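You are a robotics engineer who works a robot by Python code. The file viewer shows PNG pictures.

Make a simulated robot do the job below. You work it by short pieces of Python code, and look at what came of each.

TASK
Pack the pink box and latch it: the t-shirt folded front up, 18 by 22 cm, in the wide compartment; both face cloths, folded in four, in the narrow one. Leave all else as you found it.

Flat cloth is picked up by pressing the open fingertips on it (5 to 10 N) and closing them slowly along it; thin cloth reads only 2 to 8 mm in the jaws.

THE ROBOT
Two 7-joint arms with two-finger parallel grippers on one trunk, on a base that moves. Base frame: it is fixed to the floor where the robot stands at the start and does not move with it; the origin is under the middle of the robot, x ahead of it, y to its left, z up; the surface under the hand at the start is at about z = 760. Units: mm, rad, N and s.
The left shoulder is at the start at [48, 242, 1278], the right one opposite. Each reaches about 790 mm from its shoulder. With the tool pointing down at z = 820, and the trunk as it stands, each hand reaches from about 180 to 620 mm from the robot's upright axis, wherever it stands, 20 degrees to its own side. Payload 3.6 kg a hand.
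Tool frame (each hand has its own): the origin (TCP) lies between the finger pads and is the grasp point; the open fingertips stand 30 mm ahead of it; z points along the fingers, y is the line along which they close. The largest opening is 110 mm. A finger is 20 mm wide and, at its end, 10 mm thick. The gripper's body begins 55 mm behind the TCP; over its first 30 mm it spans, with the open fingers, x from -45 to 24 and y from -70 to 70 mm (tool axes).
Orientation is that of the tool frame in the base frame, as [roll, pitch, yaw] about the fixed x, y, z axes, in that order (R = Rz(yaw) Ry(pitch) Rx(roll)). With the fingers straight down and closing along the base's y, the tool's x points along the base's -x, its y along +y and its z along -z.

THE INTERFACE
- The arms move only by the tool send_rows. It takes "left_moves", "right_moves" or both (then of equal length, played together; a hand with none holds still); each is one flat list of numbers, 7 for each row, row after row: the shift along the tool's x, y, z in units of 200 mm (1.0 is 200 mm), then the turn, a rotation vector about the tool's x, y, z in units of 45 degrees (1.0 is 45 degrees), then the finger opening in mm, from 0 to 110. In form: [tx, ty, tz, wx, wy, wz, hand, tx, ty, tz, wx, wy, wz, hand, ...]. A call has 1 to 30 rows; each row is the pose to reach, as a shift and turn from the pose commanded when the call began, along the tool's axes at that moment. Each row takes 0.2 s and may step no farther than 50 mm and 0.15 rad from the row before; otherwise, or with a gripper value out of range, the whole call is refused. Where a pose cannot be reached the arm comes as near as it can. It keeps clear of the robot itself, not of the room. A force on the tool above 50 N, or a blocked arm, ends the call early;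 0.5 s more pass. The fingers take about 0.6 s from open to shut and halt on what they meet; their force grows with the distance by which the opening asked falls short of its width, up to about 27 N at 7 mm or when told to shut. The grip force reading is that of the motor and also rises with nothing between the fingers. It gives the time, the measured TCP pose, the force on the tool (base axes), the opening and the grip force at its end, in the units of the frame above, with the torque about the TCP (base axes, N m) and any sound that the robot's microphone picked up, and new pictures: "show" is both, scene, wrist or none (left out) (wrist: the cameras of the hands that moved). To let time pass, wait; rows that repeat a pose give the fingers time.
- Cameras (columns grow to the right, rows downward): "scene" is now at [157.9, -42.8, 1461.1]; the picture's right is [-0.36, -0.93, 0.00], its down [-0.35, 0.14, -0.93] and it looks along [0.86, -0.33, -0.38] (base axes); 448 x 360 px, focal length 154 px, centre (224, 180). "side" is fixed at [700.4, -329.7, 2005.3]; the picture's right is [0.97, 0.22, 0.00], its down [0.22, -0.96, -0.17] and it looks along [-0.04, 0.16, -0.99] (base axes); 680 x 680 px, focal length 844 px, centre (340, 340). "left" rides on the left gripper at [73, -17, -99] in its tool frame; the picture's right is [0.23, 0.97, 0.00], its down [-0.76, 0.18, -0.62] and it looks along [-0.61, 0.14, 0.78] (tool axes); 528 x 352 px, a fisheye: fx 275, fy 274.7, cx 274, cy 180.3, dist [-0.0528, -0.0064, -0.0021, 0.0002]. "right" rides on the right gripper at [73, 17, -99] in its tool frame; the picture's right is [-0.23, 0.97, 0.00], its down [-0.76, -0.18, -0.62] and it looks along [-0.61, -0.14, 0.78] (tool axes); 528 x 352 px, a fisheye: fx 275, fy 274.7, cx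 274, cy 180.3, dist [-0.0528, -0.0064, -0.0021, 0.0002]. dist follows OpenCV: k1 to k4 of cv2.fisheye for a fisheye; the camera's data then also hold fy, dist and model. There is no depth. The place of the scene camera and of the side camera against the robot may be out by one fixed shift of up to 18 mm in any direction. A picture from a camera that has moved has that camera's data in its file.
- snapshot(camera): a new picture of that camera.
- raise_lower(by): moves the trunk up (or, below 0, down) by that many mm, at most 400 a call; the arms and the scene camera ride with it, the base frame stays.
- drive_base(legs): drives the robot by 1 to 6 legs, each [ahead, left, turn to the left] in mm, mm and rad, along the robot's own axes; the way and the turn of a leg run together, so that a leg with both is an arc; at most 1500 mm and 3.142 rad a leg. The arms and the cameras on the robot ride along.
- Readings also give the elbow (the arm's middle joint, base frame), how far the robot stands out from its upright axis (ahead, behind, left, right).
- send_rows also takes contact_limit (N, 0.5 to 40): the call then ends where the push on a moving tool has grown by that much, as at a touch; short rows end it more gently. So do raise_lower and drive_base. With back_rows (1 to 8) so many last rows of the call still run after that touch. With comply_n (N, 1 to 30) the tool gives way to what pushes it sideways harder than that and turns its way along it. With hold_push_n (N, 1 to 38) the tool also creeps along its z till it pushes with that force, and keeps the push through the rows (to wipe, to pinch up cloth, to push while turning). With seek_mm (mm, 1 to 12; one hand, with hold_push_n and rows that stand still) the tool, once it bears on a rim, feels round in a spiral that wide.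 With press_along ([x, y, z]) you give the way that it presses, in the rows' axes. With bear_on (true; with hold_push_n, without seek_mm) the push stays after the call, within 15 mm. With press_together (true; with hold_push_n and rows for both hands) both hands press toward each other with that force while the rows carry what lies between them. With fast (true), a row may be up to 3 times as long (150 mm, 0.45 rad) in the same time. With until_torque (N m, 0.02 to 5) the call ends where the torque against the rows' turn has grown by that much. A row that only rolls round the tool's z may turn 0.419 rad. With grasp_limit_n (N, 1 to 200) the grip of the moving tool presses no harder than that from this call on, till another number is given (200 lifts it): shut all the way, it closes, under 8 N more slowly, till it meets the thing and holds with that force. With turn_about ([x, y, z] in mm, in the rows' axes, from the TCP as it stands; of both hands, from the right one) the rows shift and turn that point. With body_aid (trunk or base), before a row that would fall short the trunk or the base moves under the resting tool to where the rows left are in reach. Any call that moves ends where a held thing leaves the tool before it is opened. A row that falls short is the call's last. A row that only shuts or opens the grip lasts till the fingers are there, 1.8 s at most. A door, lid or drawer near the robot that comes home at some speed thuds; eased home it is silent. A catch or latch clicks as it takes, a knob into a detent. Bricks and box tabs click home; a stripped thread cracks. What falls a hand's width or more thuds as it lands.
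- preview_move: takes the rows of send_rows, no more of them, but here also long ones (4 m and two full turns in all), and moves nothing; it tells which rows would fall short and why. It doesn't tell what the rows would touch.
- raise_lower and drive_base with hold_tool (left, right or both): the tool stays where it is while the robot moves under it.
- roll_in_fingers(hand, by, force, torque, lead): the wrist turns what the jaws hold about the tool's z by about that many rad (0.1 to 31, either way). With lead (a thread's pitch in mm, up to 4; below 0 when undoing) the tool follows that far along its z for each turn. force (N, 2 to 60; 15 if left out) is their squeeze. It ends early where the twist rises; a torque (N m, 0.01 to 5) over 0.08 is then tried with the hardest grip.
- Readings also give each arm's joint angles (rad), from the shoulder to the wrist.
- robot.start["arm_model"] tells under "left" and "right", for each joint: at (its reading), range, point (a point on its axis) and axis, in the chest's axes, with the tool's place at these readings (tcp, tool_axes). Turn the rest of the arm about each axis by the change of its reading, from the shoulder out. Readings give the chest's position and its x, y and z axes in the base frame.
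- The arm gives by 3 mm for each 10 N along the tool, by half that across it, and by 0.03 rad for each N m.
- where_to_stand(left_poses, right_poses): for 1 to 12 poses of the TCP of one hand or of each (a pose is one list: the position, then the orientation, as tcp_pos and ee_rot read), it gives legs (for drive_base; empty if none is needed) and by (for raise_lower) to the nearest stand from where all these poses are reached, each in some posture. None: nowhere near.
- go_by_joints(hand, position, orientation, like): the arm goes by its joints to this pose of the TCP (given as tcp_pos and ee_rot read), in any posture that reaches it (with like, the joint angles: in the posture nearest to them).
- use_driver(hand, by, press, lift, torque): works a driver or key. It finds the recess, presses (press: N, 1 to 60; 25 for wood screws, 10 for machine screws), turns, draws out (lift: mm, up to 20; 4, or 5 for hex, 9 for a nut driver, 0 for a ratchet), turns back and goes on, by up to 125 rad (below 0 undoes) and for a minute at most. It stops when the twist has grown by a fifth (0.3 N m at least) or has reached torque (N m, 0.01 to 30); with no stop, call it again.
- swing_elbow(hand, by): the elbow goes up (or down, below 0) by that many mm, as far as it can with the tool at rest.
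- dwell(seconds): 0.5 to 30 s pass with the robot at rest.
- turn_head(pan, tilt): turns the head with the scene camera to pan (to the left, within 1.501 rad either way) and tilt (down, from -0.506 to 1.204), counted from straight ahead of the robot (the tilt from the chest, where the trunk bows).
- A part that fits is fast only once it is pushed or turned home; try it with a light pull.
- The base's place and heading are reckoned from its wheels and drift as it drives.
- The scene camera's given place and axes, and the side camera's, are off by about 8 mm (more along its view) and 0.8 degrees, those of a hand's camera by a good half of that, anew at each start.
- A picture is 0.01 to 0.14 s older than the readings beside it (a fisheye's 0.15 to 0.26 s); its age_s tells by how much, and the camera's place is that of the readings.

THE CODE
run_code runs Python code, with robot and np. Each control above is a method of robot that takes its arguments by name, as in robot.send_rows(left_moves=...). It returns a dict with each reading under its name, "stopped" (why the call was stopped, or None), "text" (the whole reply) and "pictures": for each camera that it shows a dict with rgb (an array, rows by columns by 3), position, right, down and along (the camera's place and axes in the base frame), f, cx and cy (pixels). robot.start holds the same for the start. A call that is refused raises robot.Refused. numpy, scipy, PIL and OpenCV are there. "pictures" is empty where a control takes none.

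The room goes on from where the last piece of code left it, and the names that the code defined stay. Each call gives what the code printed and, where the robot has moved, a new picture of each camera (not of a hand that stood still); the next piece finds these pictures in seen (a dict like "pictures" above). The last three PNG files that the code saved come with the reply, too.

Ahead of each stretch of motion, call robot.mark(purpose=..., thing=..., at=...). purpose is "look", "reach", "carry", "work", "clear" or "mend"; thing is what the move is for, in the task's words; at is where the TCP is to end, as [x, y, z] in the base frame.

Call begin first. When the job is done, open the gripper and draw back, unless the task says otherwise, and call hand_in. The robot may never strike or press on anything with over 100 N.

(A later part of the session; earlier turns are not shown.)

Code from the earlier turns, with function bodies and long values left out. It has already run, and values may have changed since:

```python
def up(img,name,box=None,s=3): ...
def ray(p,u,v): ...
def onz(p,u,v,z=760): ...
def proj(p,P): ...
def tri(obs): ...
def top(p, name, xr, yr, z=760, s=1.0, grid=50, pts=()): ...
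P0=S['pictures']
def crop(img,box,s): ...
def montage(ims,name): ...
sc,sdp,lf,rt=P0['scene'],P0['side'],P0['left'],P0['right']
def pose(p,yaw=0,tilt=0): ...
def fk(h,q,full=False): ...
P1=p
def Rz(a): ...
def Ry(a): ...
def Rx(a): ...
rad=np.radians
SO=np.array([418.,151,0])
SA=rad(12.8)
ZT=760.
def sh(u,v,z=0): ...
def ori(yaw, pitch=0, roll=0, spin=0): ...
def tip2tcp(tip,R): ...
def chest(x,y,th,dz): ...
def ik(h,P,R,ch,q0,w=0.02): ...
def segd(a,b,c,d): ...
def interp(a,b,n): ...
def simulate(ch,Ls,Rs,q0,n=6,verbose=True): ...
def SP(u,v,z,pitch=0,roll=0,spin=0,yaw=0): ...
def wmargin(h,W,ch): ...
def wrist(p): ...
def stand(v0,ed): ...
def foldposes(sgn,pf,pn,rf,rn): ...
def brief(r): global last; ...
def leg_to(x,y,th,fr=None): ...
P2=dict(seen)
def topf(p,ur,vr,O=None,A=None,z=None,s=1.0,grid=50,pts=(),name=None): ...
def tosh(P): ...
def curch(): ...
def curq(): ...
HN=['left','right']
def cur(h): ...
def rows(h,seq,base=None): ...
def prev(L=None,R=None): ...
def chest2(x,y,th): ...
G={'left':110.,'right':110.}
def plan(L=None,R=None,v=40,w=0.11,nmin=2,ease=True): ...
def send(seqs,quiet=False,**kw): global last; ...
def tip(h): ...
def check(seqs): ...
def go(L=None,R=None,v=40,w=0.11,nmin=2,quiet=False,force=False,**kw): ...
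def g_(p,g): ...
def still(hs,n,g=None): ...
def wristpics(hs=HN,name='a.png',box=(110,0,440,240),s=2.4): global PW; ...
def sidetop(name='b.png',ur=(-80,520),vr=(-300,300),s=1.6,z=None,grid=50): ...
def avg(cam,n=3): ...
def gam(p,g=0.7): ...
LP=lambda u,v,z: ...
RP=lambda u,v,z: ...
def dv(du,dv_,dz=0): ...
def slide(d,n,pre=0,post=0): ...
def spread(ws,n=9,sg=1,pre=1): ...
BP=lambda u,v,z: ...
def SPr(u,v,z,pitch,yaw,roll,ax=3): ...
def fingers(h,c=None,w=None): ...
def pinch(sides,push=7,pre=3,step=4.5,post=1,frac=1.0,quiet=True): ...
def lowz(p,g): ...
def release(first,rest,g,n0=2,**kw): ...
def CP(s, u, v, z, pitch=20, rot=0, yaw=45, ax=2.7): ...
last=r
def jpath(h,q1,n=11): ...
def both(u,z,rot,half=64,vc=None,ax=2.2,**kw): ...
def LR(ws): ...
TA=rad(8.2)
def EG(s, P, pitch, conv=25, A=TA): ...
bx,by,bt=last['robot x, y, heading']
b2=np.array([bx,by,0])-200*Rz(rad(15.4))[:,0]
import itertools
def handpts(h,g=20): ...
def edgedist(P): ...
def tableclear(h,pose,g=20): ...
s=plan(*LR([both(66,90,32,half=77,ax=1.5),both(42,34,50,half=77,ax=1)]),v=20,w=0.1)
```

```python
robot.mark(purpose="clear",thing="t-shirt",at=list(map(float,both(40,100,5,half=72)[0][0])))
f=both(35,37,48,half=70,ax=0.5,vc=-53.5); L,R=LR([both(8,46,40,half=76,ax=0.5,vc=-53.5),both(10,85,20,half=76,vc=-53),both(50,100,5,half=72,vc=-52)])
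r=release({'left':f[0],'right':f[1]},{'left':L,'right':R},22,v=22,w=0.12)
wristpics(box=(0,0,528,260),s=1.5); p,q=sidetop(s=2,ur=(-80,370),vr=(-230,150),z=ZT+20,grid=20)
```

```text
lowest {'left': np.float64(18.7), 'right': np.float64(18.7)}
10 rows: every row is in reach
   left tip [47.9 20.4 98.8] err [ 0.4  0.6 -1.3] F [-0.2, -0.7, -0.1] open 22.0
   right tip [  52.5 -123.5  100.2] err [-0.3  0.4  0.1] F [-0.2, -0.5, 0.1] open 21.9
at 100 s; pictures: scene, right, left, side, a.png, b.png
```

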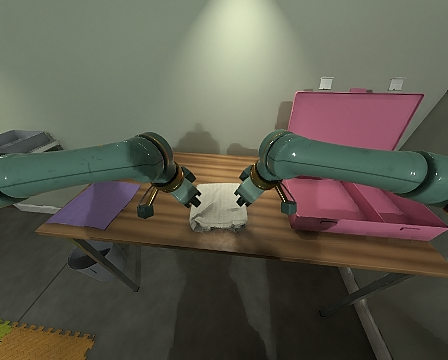

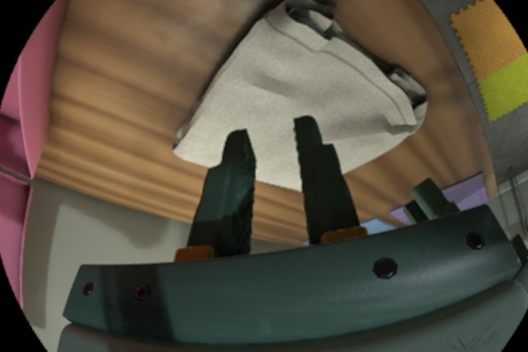

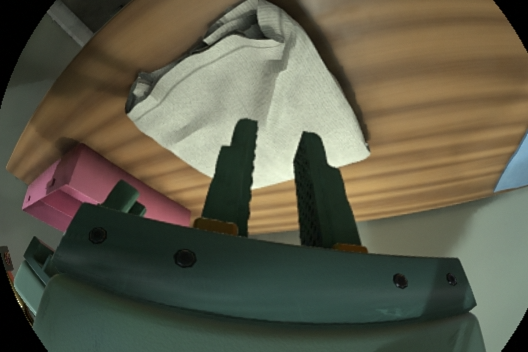

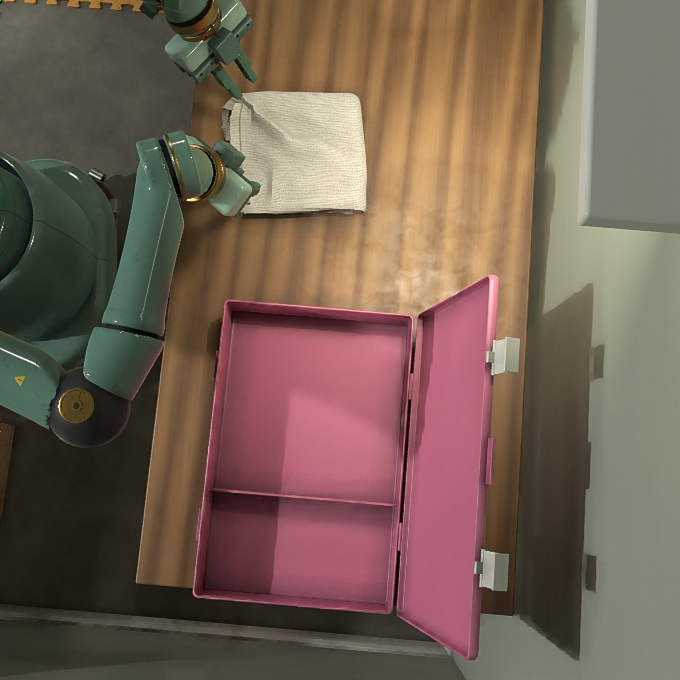

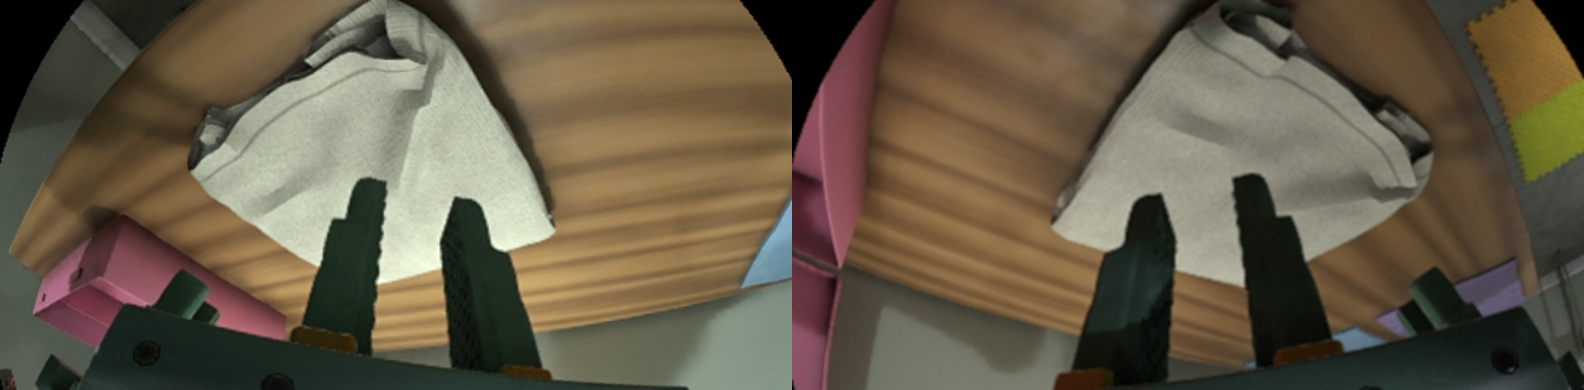

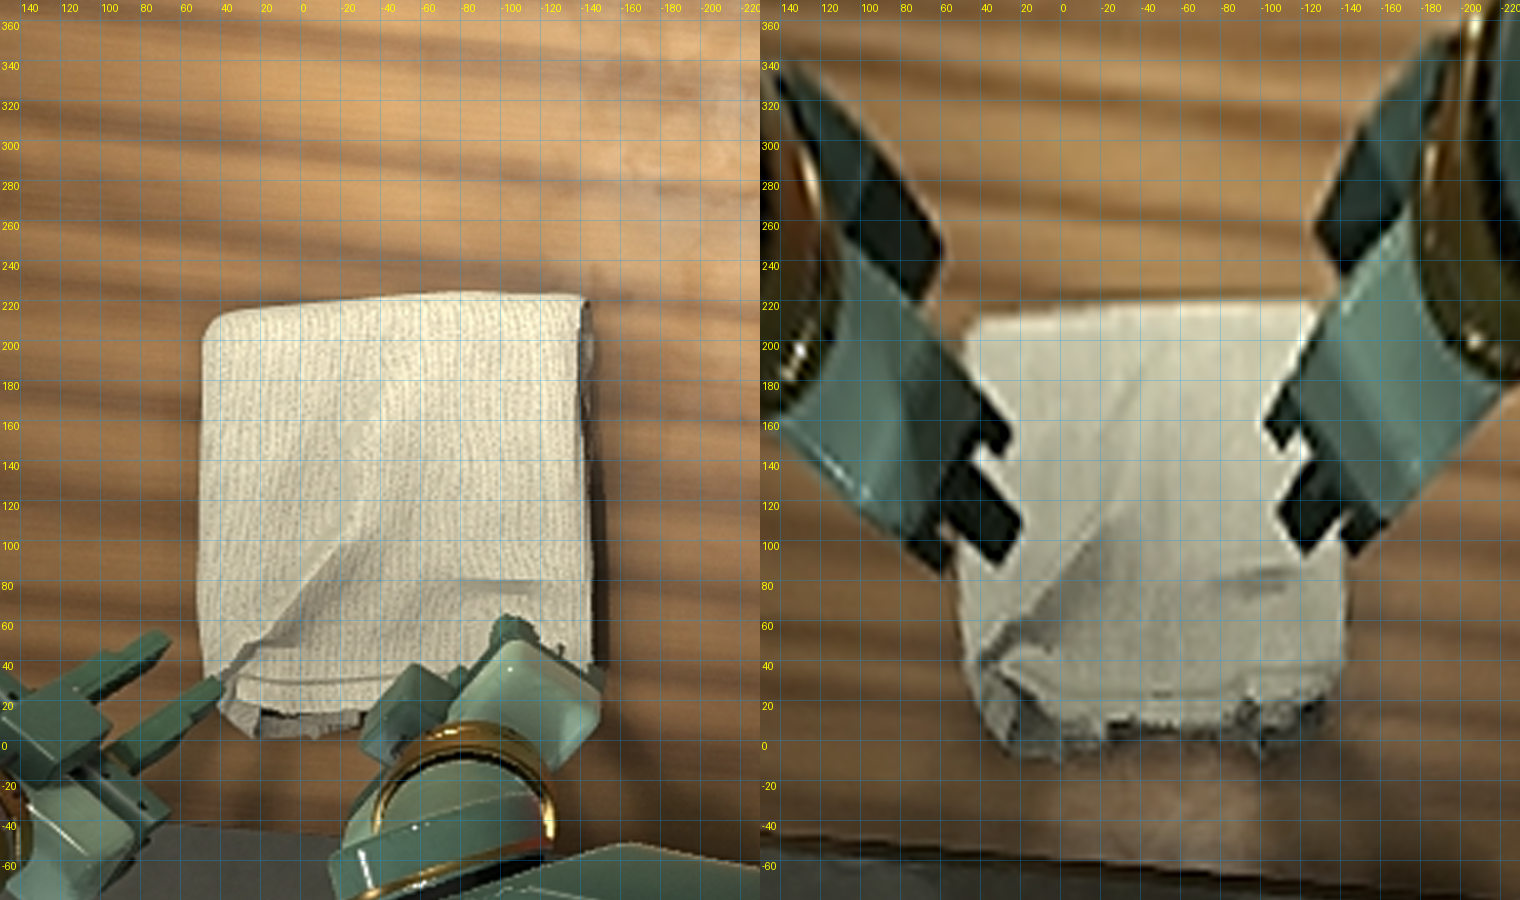

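```python
robot.mark(purpose="work",thing="t-shirt",at=list(map(float,both(-15,12,0,half=62,vc=-62,ax=-4.6)[0][0])))
r=go(*LR([both(76,45,0,half=62,vc=-50,ax=1.8),both(79,16,0,half=62,vc=-50,ax=1.8)]),v=25,quiet=True)
r=send(still(HN,5),hold_push_n=4,quiet=True)
wristpics(box=(0,0,528,260),s=1.5)
```

```text
5 rows: every row is in reach
   left tip [75.6 10.9 14.8] err [-1.1 -1.6 -1.2] F [-0.8, -0.1, 1.0] open 22.0
   right tip [  79.1 -113.2   15.8] err [-1.6 -1.6 -0.2] F [0.7, 0.5, 0.5] open 21.9
   left tip [78.1 10.7 13.8] err [ 2.4  0.4 -1. ] F [0.1, 1.2, 1.6] open 22.0
   right tip [  80.3 -113.2   13.2] err [ 1.2  0.3 -2.6] F [-0.7, 0.3, 1.9] open 21.9
at 103 s; pictures: scene, right, left, side, a.png
```

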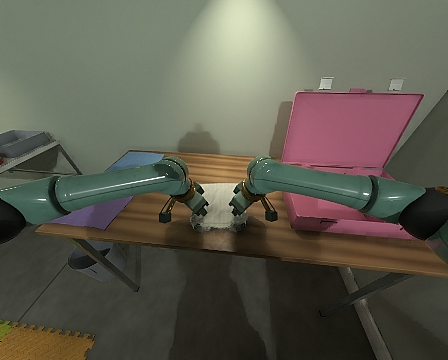

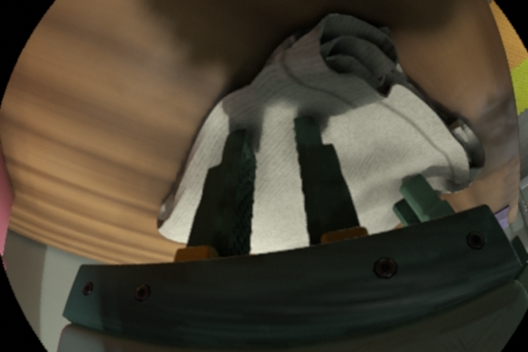

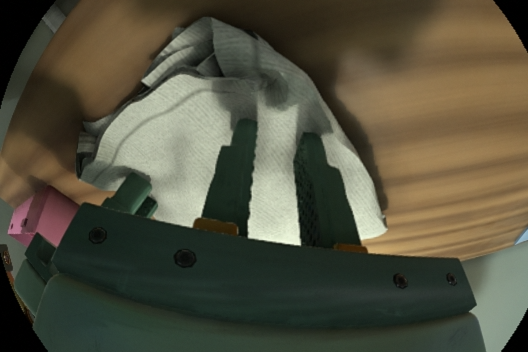

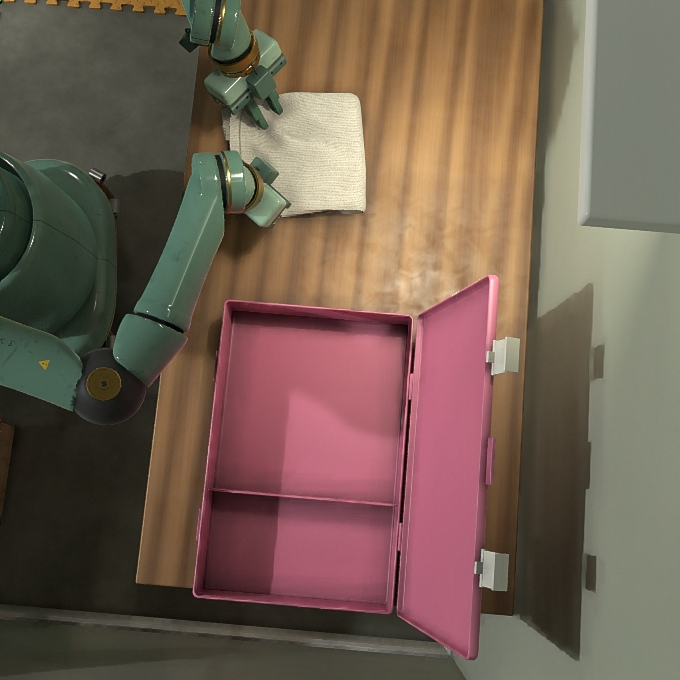

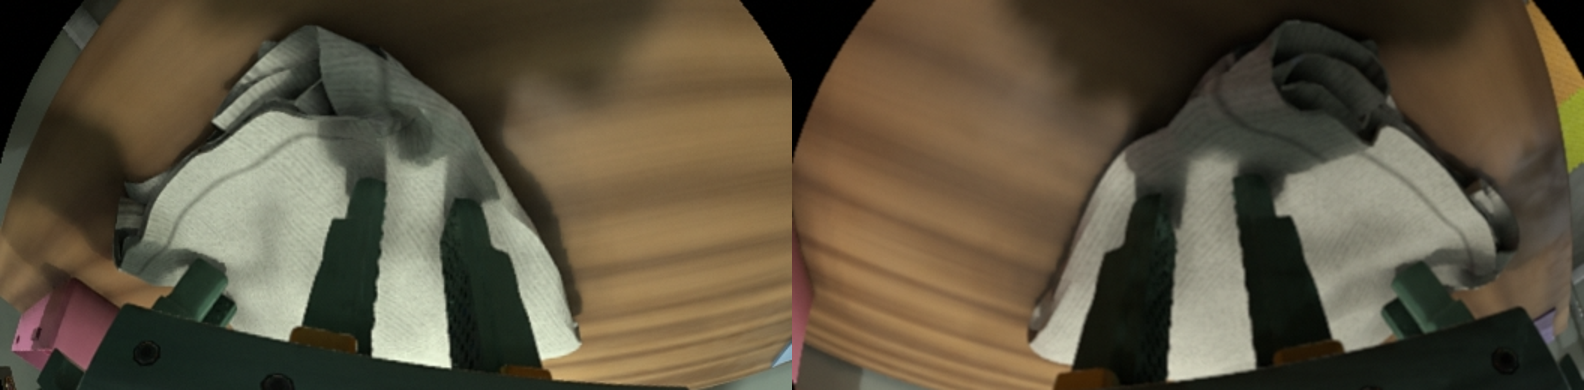

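```python
def rigid(d,ang,n,pre=0,c=None,squeeze=0):
    c=(tip('left')+tip('right'))/2 if c is None else c
    x=np.linspace(0,1,n+1)[1:]; x=x-0.5*np.sin(2*np.pi*x)/(2*np.pi); x=np.r_[[0]*pre,x]; out={}
    for h in HN:
        p,R=cur(h); e=tip(h)-c; e[2]=0; e/=np.linalg.norm(e)
        out[h]=[(c+d*t+Rz(rad(ang)*t)@(p-c-e*squeeze*t),Rz(rad(ang)*t)@R,G[h]) for t in x]
    return out
s=rigid(dv(-96,-10),-6.2,10,pre=3,squeeze=2)
if check(s):
    r=send(s,hold_push_n=5,quiet=True)
    wristpics(box=(0,0,528,260),s=1.5); p,q=sidetop(s=2,ur=(-180,270),vr=(-230,150),z=ZT+10,grid=20)
```

```text
13 rows: every row is in reach
   left tip [-9.5 -2.  10.4] err [ 1.8  0.  -3.5] F [3.2, 1.3, 10.3] open 21.9
   right tip [ -18.5 -117.8   10.9] err [ 2.7  3.9 -2.4] F [3.8, 1.6, 14.5] open 21.9
at 106 s; pictures: scene, right, left, side, a.png, b.png
```

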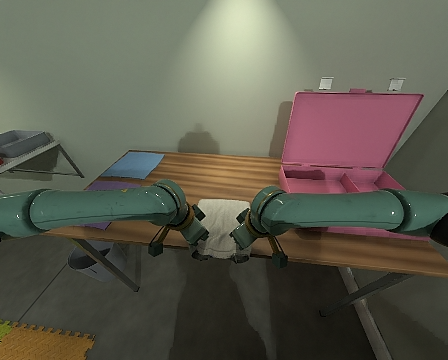

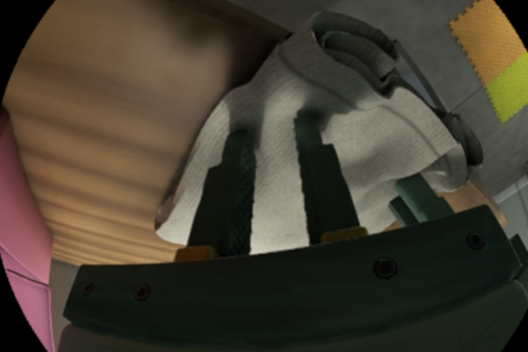

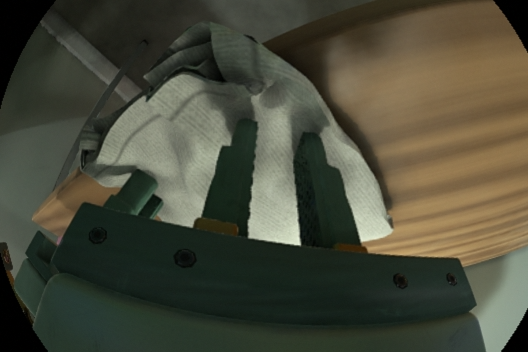

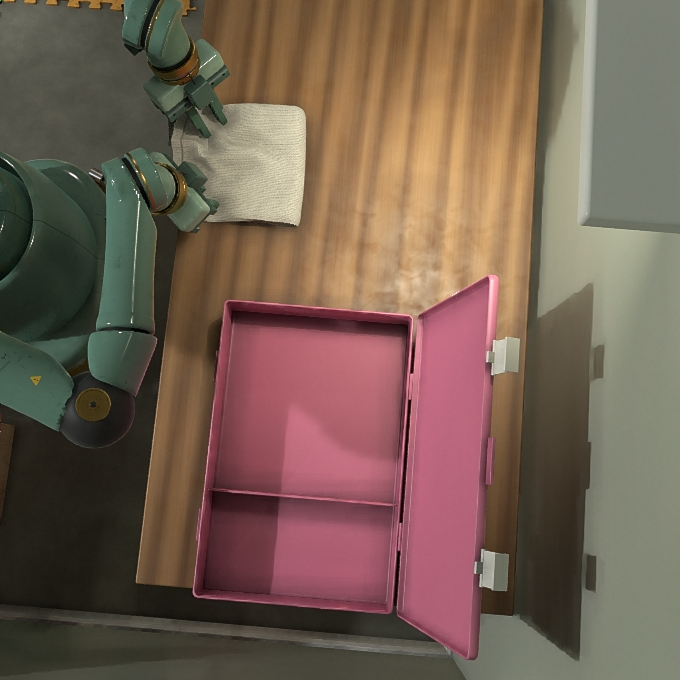

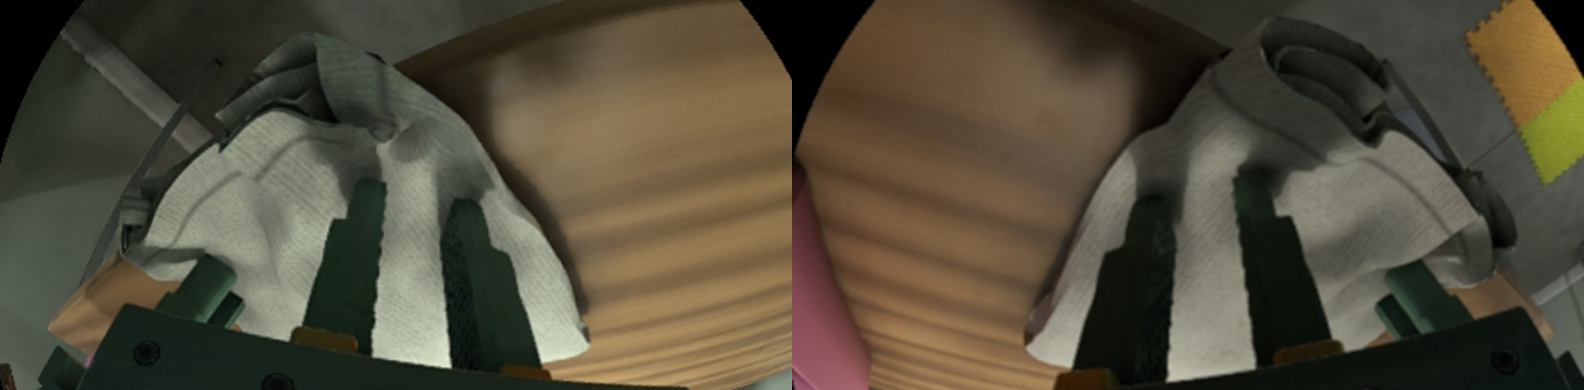

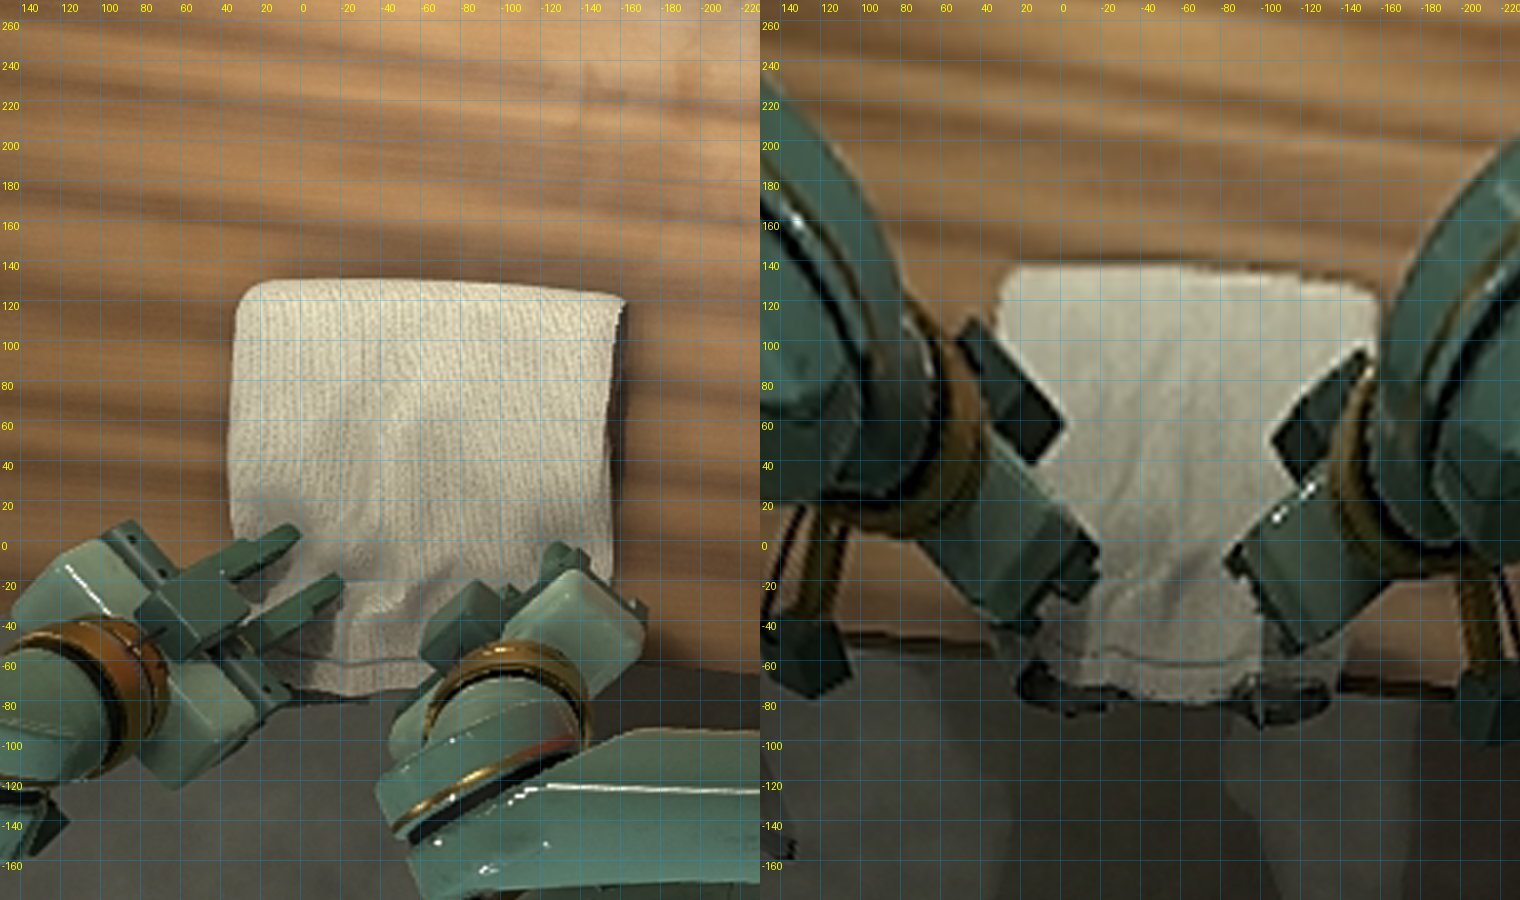

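```python
r=send(rigid(dv(-9,1),0,2),hold_push_n=5,quiet=True)
robot.mark(purpose="reach",thing="t-shirt",at=list(map(float,sh(-85,15,5))))
def offs(h,du,dv_,dz): p,R=cur(h); return (p+dv(du,dv_,dz),R)
r=go([offs('left',0,0,30),offs('left',-5,8,60)],[offs('right',0,0,30),offs('right',-5,-8,60)],v=25,quiet=True)
SO0,SA0=SO.copy(),SA
SO=sh(-51,-55)*[1,1,0]; SA=TA; SOFF=np.array([-18.4,16.6]); print(SO)
wristpics(box=(0,0,528,260),s=1.5)
montage([topf(gam(PW[h]),(-90,200),(-180,180),s=2.2,grid=20,z=ZT) for h in HN],'a.png')
p,q=sidetop(s=1.1,ur=(-100,600),vr=(-660,150),z=ZT+3,grid=50)
topf(p,(20,450),(-660,-150),O=SO+dv(*SOFF),z=ZT+69,s=3,grid=20,name='c.png')
```

```text
left tip [-19.4  -1.8  10.3] err [-0.7 -0.9 -0.1] F [2.9, 2.6, 10.0] open 21.9
   right tip [ -28.1 -116.8   10.4] err [-0.5 -0.2 -0.5] F [2.0, 0.0, 10.0] open 21.9
3 rows: every row is in reach
   left tip [-25.3   7.3  67.6] err [-1.   0.8 -2.6] F [-0.2, 0.1, -0.6] open 22.0
   right tip [ -33.3 -126.3   66.7] err [ 0.3 -1.4 -3.6] F [0.8, -0.3, -0.4] open 21.9
[380.453  86.068   0.   ]
at 108 s; pictures: scene, right, left, side, a.png, b.png, c.png
```

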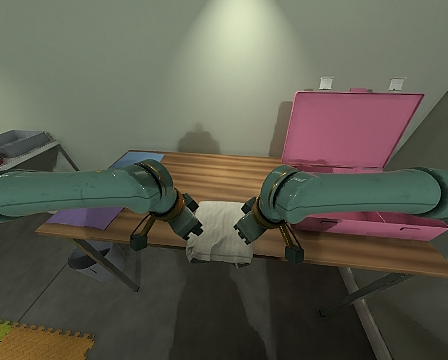

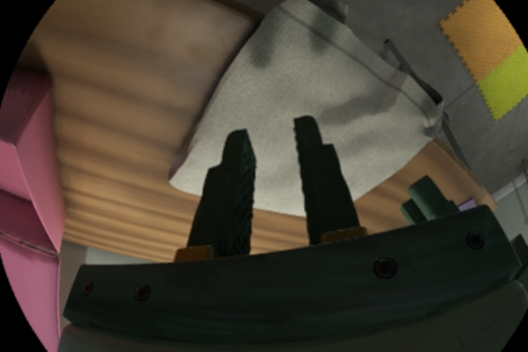

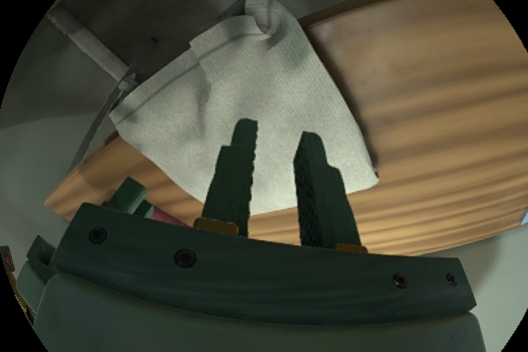

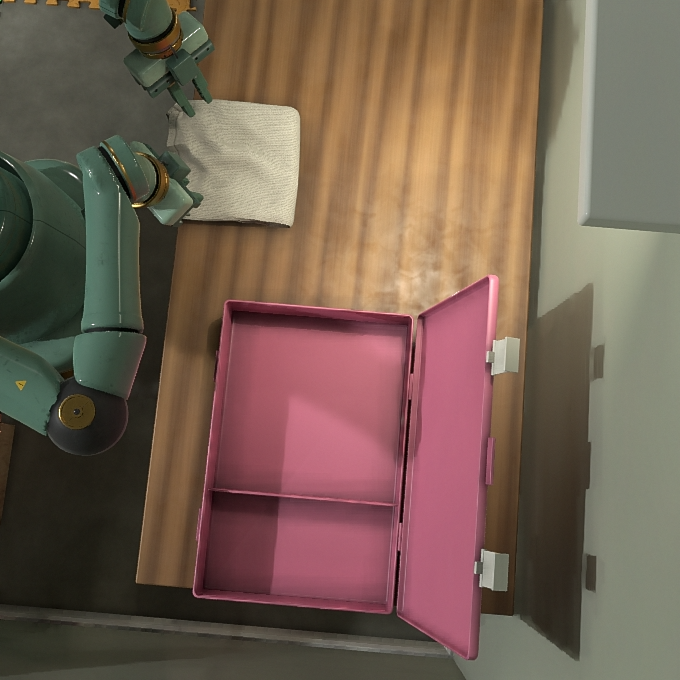

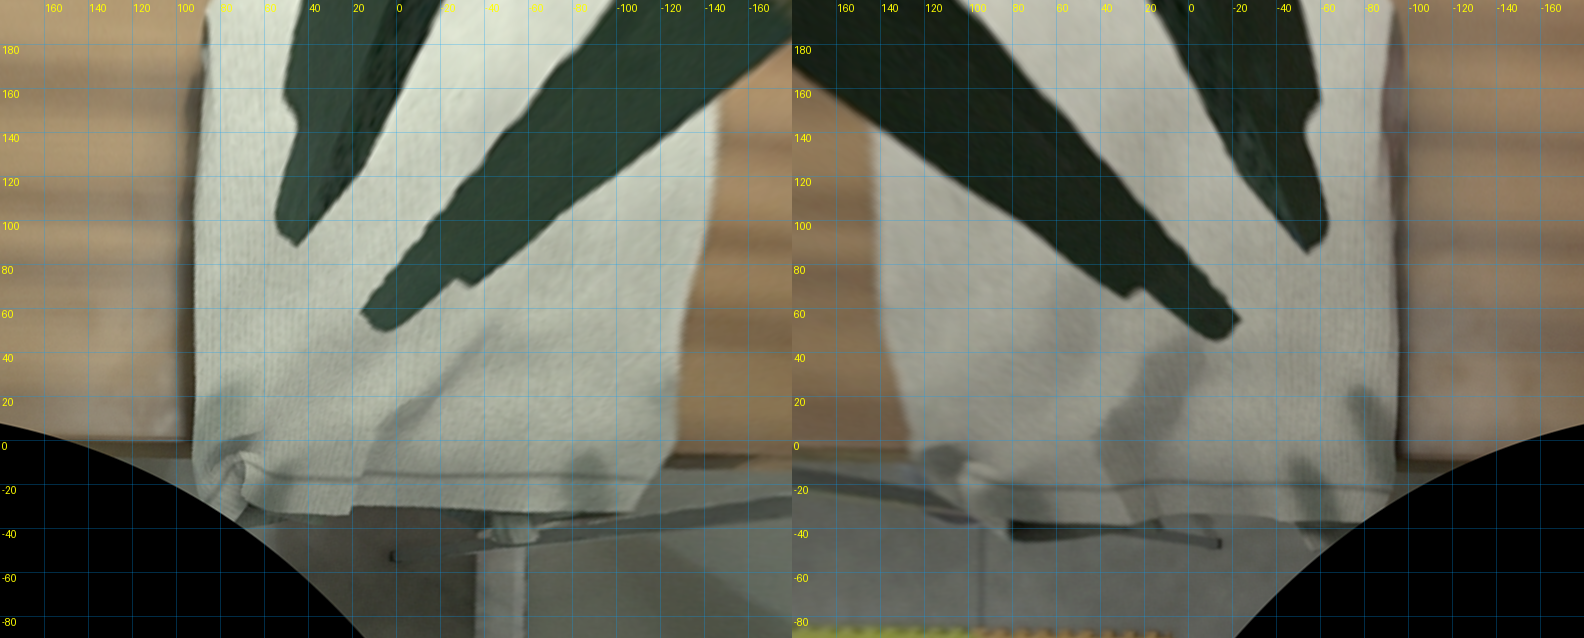

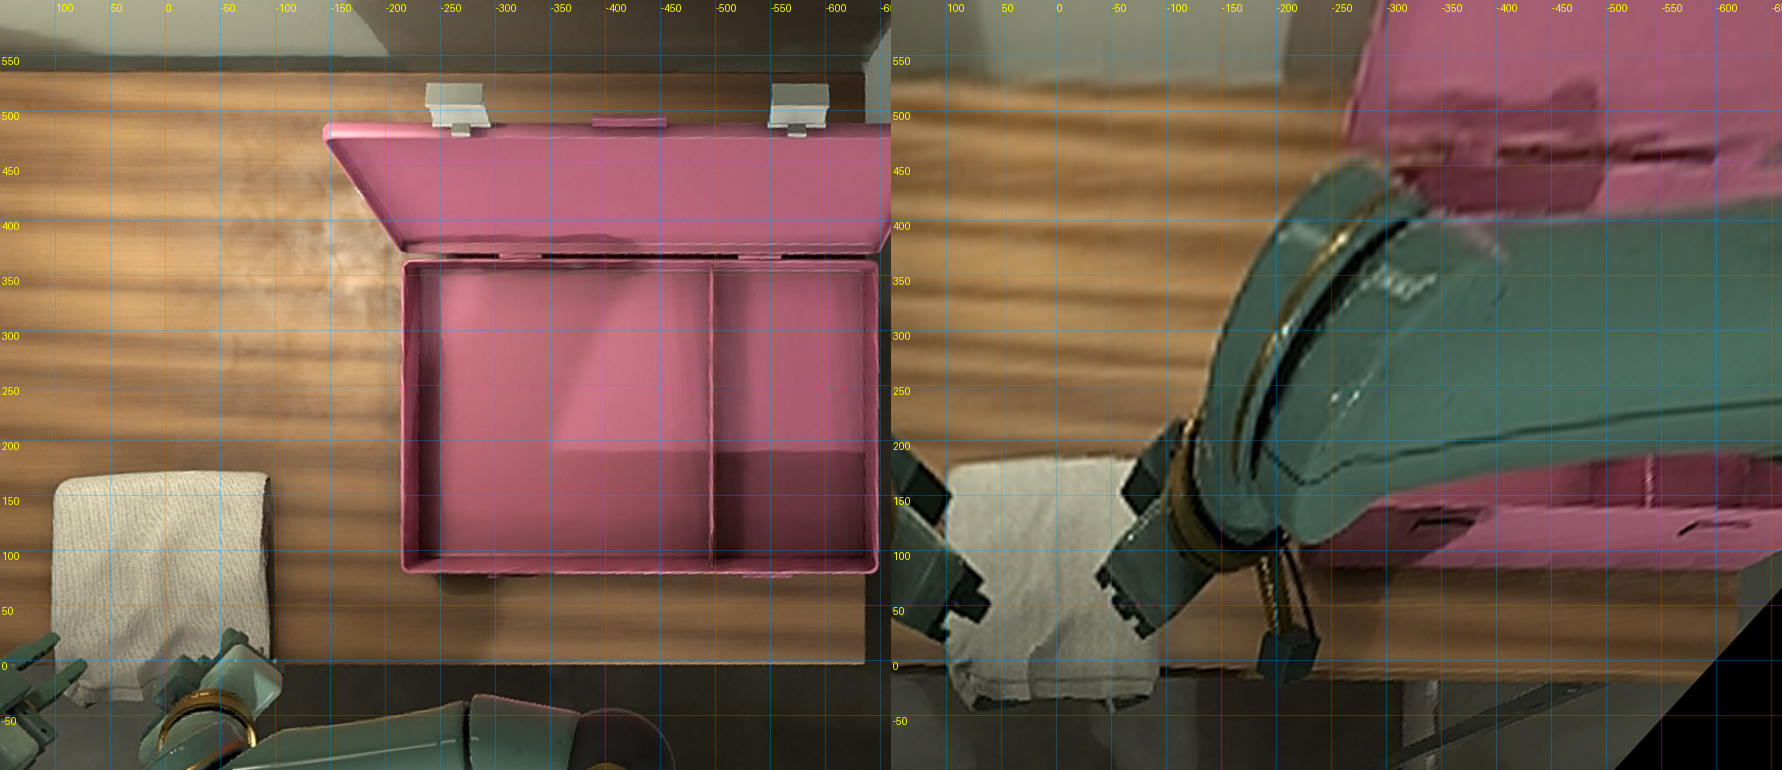

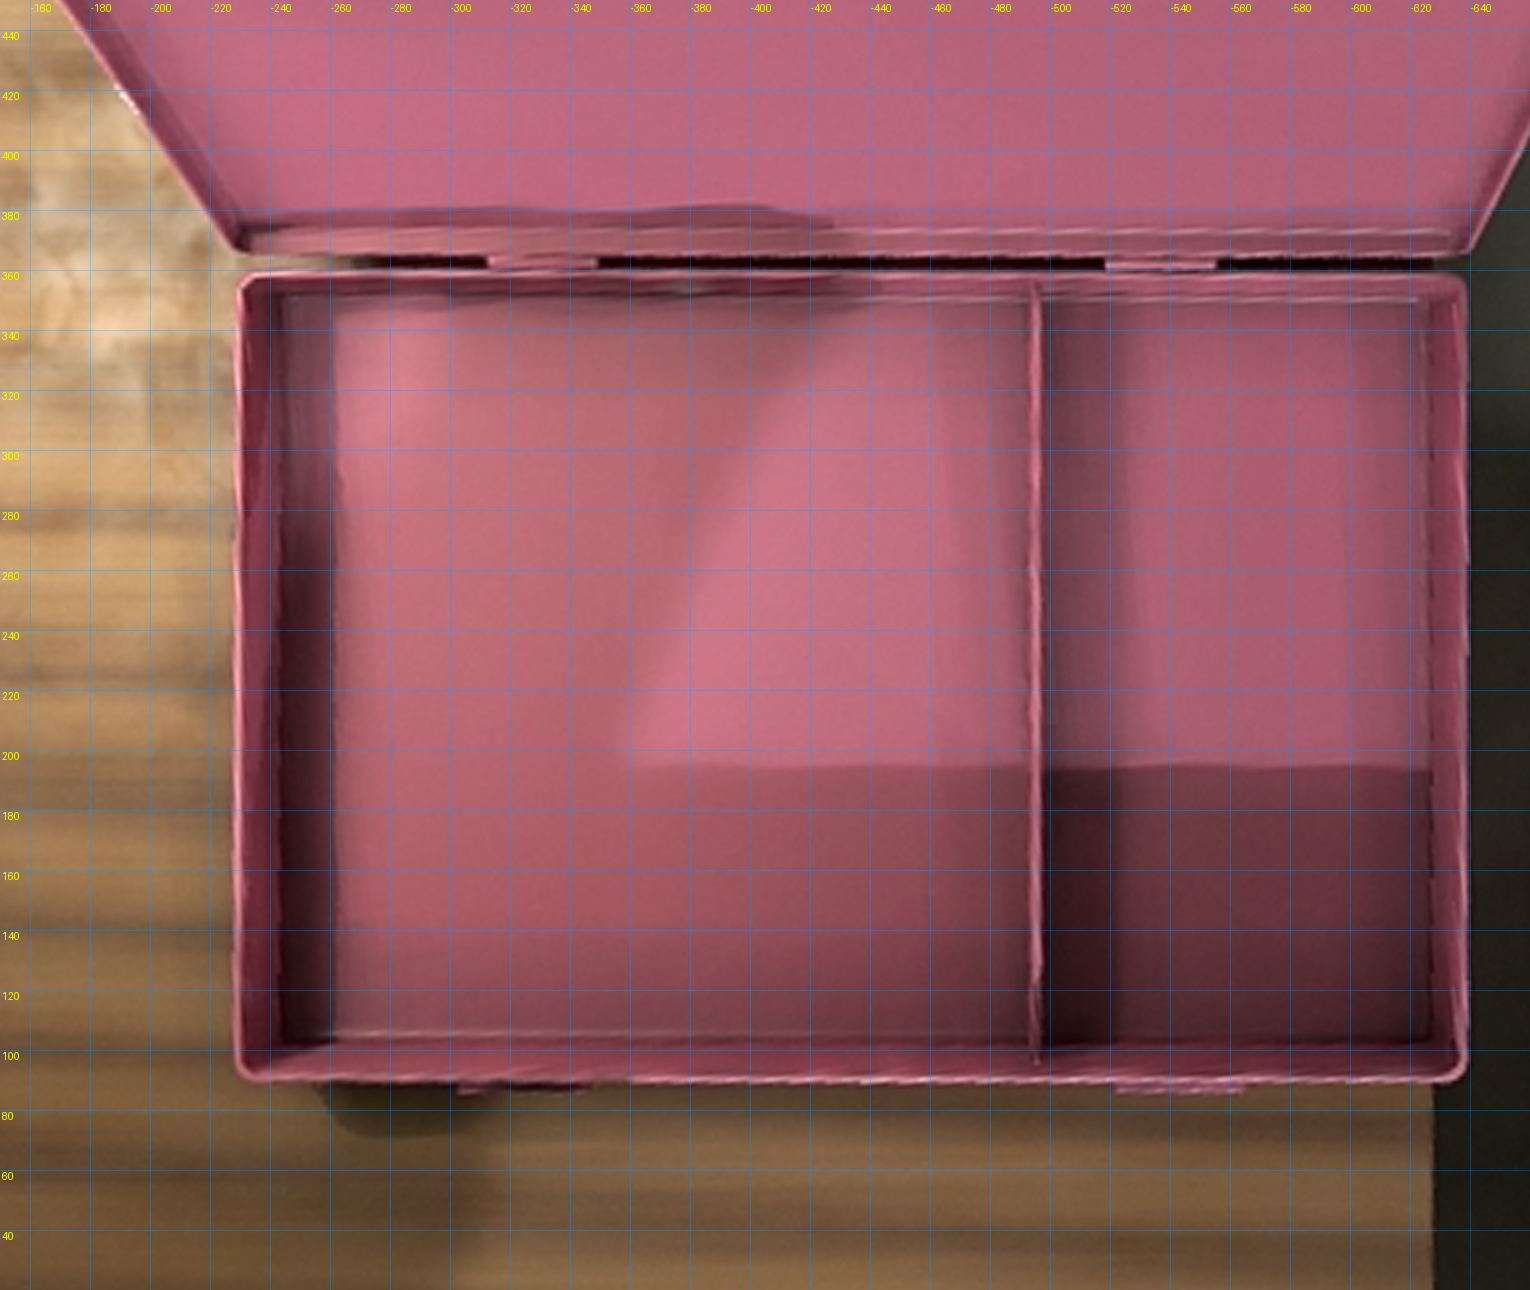

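```python
def edgedist(P): return (P-SO)@Rz(SA)[:,0]+4
so=np.array([22,-14,0])
print('cabinet',tosh(onz(P2['right'],143,37,0)),tosh(onz(sdp,14,423,0)+[30,-18,0]),tosh(onz(P2['right'],118,119,0)),tosh(onz(P0['right'],138,22,0)))
print('wall',[tosh(onz(sdp,u/2,v/2,0)+[30,-18,0]).round() for u,v in [(0,1215),(900,1292)]],tosh(onz(P1,1080/3,1060/3,0)))
print('robot',tosh([*last['robot x, y, heading'][:2],0]))
A1=rad(7.1)
for u0 in (-550,-590):
    b=sh(u0,10); ch=chest2(b[0],b[1],A1); print(u0)
    q=simulate(ch,[EG(1,sh(-80,85,40),45,22,A1),EG(1,sh(-60,85,6),75,22,A1),EG(1,sh(-10,66,4),75,22,A1),EG(1,sh(-10,66,120),50,22,A1),EG(1,sh(-50,66,300),20,15,A1)],
      [EG(-1,sh(-80,-85,40),45,22,A1),EG(-1,sh(-60,-85,6),75,22,A1),EG(-1,sh(-10,-66,4),75,22,A1),EG(-1,sh(-10,-66,120),50,22,A1),EG(-1,sh(-50,-66,300),20,15,A1)],curq())
```

```text
cabinet [-527.621 -413.259 -760.   ] [-497.251 -401.651 -760.   ] [-550.826 -891.389 -760.   ] [-540.266 -855.885 -760.   ]
wall [array([-467., -821., -760.]), array([ 564., -819., -760.])] [ -96.777 -833.423 -760.   ]
robot [-459.426  -57.326 -760.   ]
-550
0 gap 155 l err 9 q [ 1.4   0.84 -1.61  2.49  0.72 -1.49  0.48] elb [106. 508. 951.] | r err 7 q [ 1.48  0.84 -1.68  2.49  0.71 -1.47  0.53] elb [ 227. -392.  964.]
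1 gap 192 l err 0 q [ 1.03  0.82 -1.71  2.31 -0.32 -1.39  0.53] elb [ 55. 498. 878.] | r err 0 q [ 1.13  0.81 -1.81  2.3  -0.29 -1.45  0.62] elb [ 186. -390.  891.]
2 gap 154 l err 0 q [ 1.12  0.73 -1.67  2.16 -0.24 -1.3   0.51] elb [ 86. 481. 881.] | r err 0 q [ 1.21  0.72 -1.77  2.16 -0.21 -1.36  0.6 ] elb [ 210. -365.  895.]
3 gap 154 l err 0 q [ 1.52  0.76 -1.39  2.38  0.97 -1.53  0.35] elb [136. 494. 977.] | r err 0 q [ 1.63  0.76 -1.5   2.38  0.96 -1.49  0.41] elb [ 252. -370.  999.]
4 gap 148 l err 0 q [ 2.23  0.58 -1.29  1.96  2.36 -1.91  0.44] elb [ 162.  451. 1160.] | r err 0 q [ 2.29  0.6  -1.37  1.95  2.36 -1.83  0.39] elb [ 253. -327. 1173.]
-590
0 gap 155 l err 0 q [ 1.56  0.84 -1.71  2.4   0.73 -1.34  0.46] elb [ 79. 504. 981.] | r err 0 q [ 1.58  0.83 -1.72  2.39  0.73 -1.34  0.47] elb [ 196. -395.  984.]
1 gap 192 l err 0 q [ 1.23  0.79 -1.82  2.21 -0.25 -1.35  0.64] elb [ 52. 490. 907.] | r err 0 q [ 1.25  0.78 -1.84  2.21 -0.24 -1.37  0.65] elb [ 167. -387.  909.]
2 gap 154 l err 0 q [ 1.3   0.7  -1.79  2.05 -0.19 -1.25  0.63] elb [ 80. 470. 912.] | r err 0 q [ 1.32  0.68 -1.81  2.05 -0.18 -1.27  0.64] elb [ 190. -360.  913.]
3 gap 154 l err 0 q [ 1.77  0.75 -1.63  2.24  0.94 -1.28  0.35] elb [ 109.  488. 1031.] | r err 0 q [ 1.79  0.74 -1.64  2.23  0.94 -1.29  0.36] elb [ 221. -370. 1032.]
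4 gap 148 l err 0 q [ 2.38  0.57 -1.54  1.81  2.34 -1.69  0.19] elb [ 109.  440. 1192.] | r err 0 q [ 2.38  0.57 -1.55  1.8   2.33 -1.68  0.18] elb [ 207. -325. 1193.]
at 108 s; pictures: none, as the robot has not moved
```

```python
def EB(u,vc,z,pitch,conv=22,half=64,A=A1):
    c=sh(u,vc,z); e=Rz(A)[:,1]*half
    return EG(1,c+e,pitch,conv,A),EG(-1,c-e,pitch,conv,A)
def withg(ws,g): return [g_(w,g) for w in ws]
b=sh(-572,12)
robot.mark(purpose="reach",thing="t-shirt",at=list(map(float,EB(-12,0,4,80)[0][0])))
r=robot.drive_base(legs=[leg_to(b[0],b[1],A1)]); last=r; print(r['stopped'],r['robot x, y, heading'],tosh(tip('left')),tosh(tip('right')))
L,R=LR([EB(-72,0,45,50,half=82),EB(-62,0,4,80,half=84)])
r=go([g_(L[0],55),g_(L[1],80)],[g_(R[0],55),g_(R[1],80)],v=25,w=0.125)
PW={k:robot.snapshot(camera=k)['pictures'][k] for k in HN}
montage([crop(gam(PW['left'],.6)['rgb'],(60,0,500,260),2.4).rotate(90,expand=True),crop(gam(PW['right'],.6)['rgb'],(60,0,500,260),2.4).rotate(-90,expand=True)],'a.png')
p,q=sidetop(s=2,ur=(-180,270),vr=(-190,190),z=ZT+10,grid=20)
```

```text
None [-185.7, 19.3, 0.123] [-81.043  77.807  66.939] [-94.019 -54.736  67.278]
16 rows: every row is in reach
t 113.7 stopped None
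 l pos [281.4, 166.6, 769.4] rot [1.731, 0.069, 1.312] F [0.1, 0.8, -0.1] open 80.0 gf 0.1 q [ 1.17  0.77 -1.85  2.2  -0.38 -1.43  0.68] elb [ 61. 487. 893.]
 r pos [303.0, -21.2, 769.1] rot [-1.732, 0.069, -1.07] F [1.2, 0.3, -0.2] open 79.5 gf 0.0 q [ 1.14  0.79 -1.82  2.2  -0.41 -1.4   0.67] elb [ 164. -386.  893.]
 base [-185.3, 19.1, 0.123] chest [-83.3, 31.0, 1059.3] out [521.0, 289.0, 507.0, 511.0]
 left joints allow a turn about the tool's z of: [4.363, -4.712]
 right joints allow a turn about the tool's z of: [4.887, -4.363]
   left tip [-59.4  81.9   4.6] err [ 1.3 -1.7  0.6] F [0.1, 0.8, -0.1] open 80.0
   right tip [-64.3 -84.4   4.3] err [-0.7 -0.5  0.3] F [1.2, 0.3, -0.2] open 79.5
at 114 s; pictures: scene, right, left, side, a.png, b.png
```

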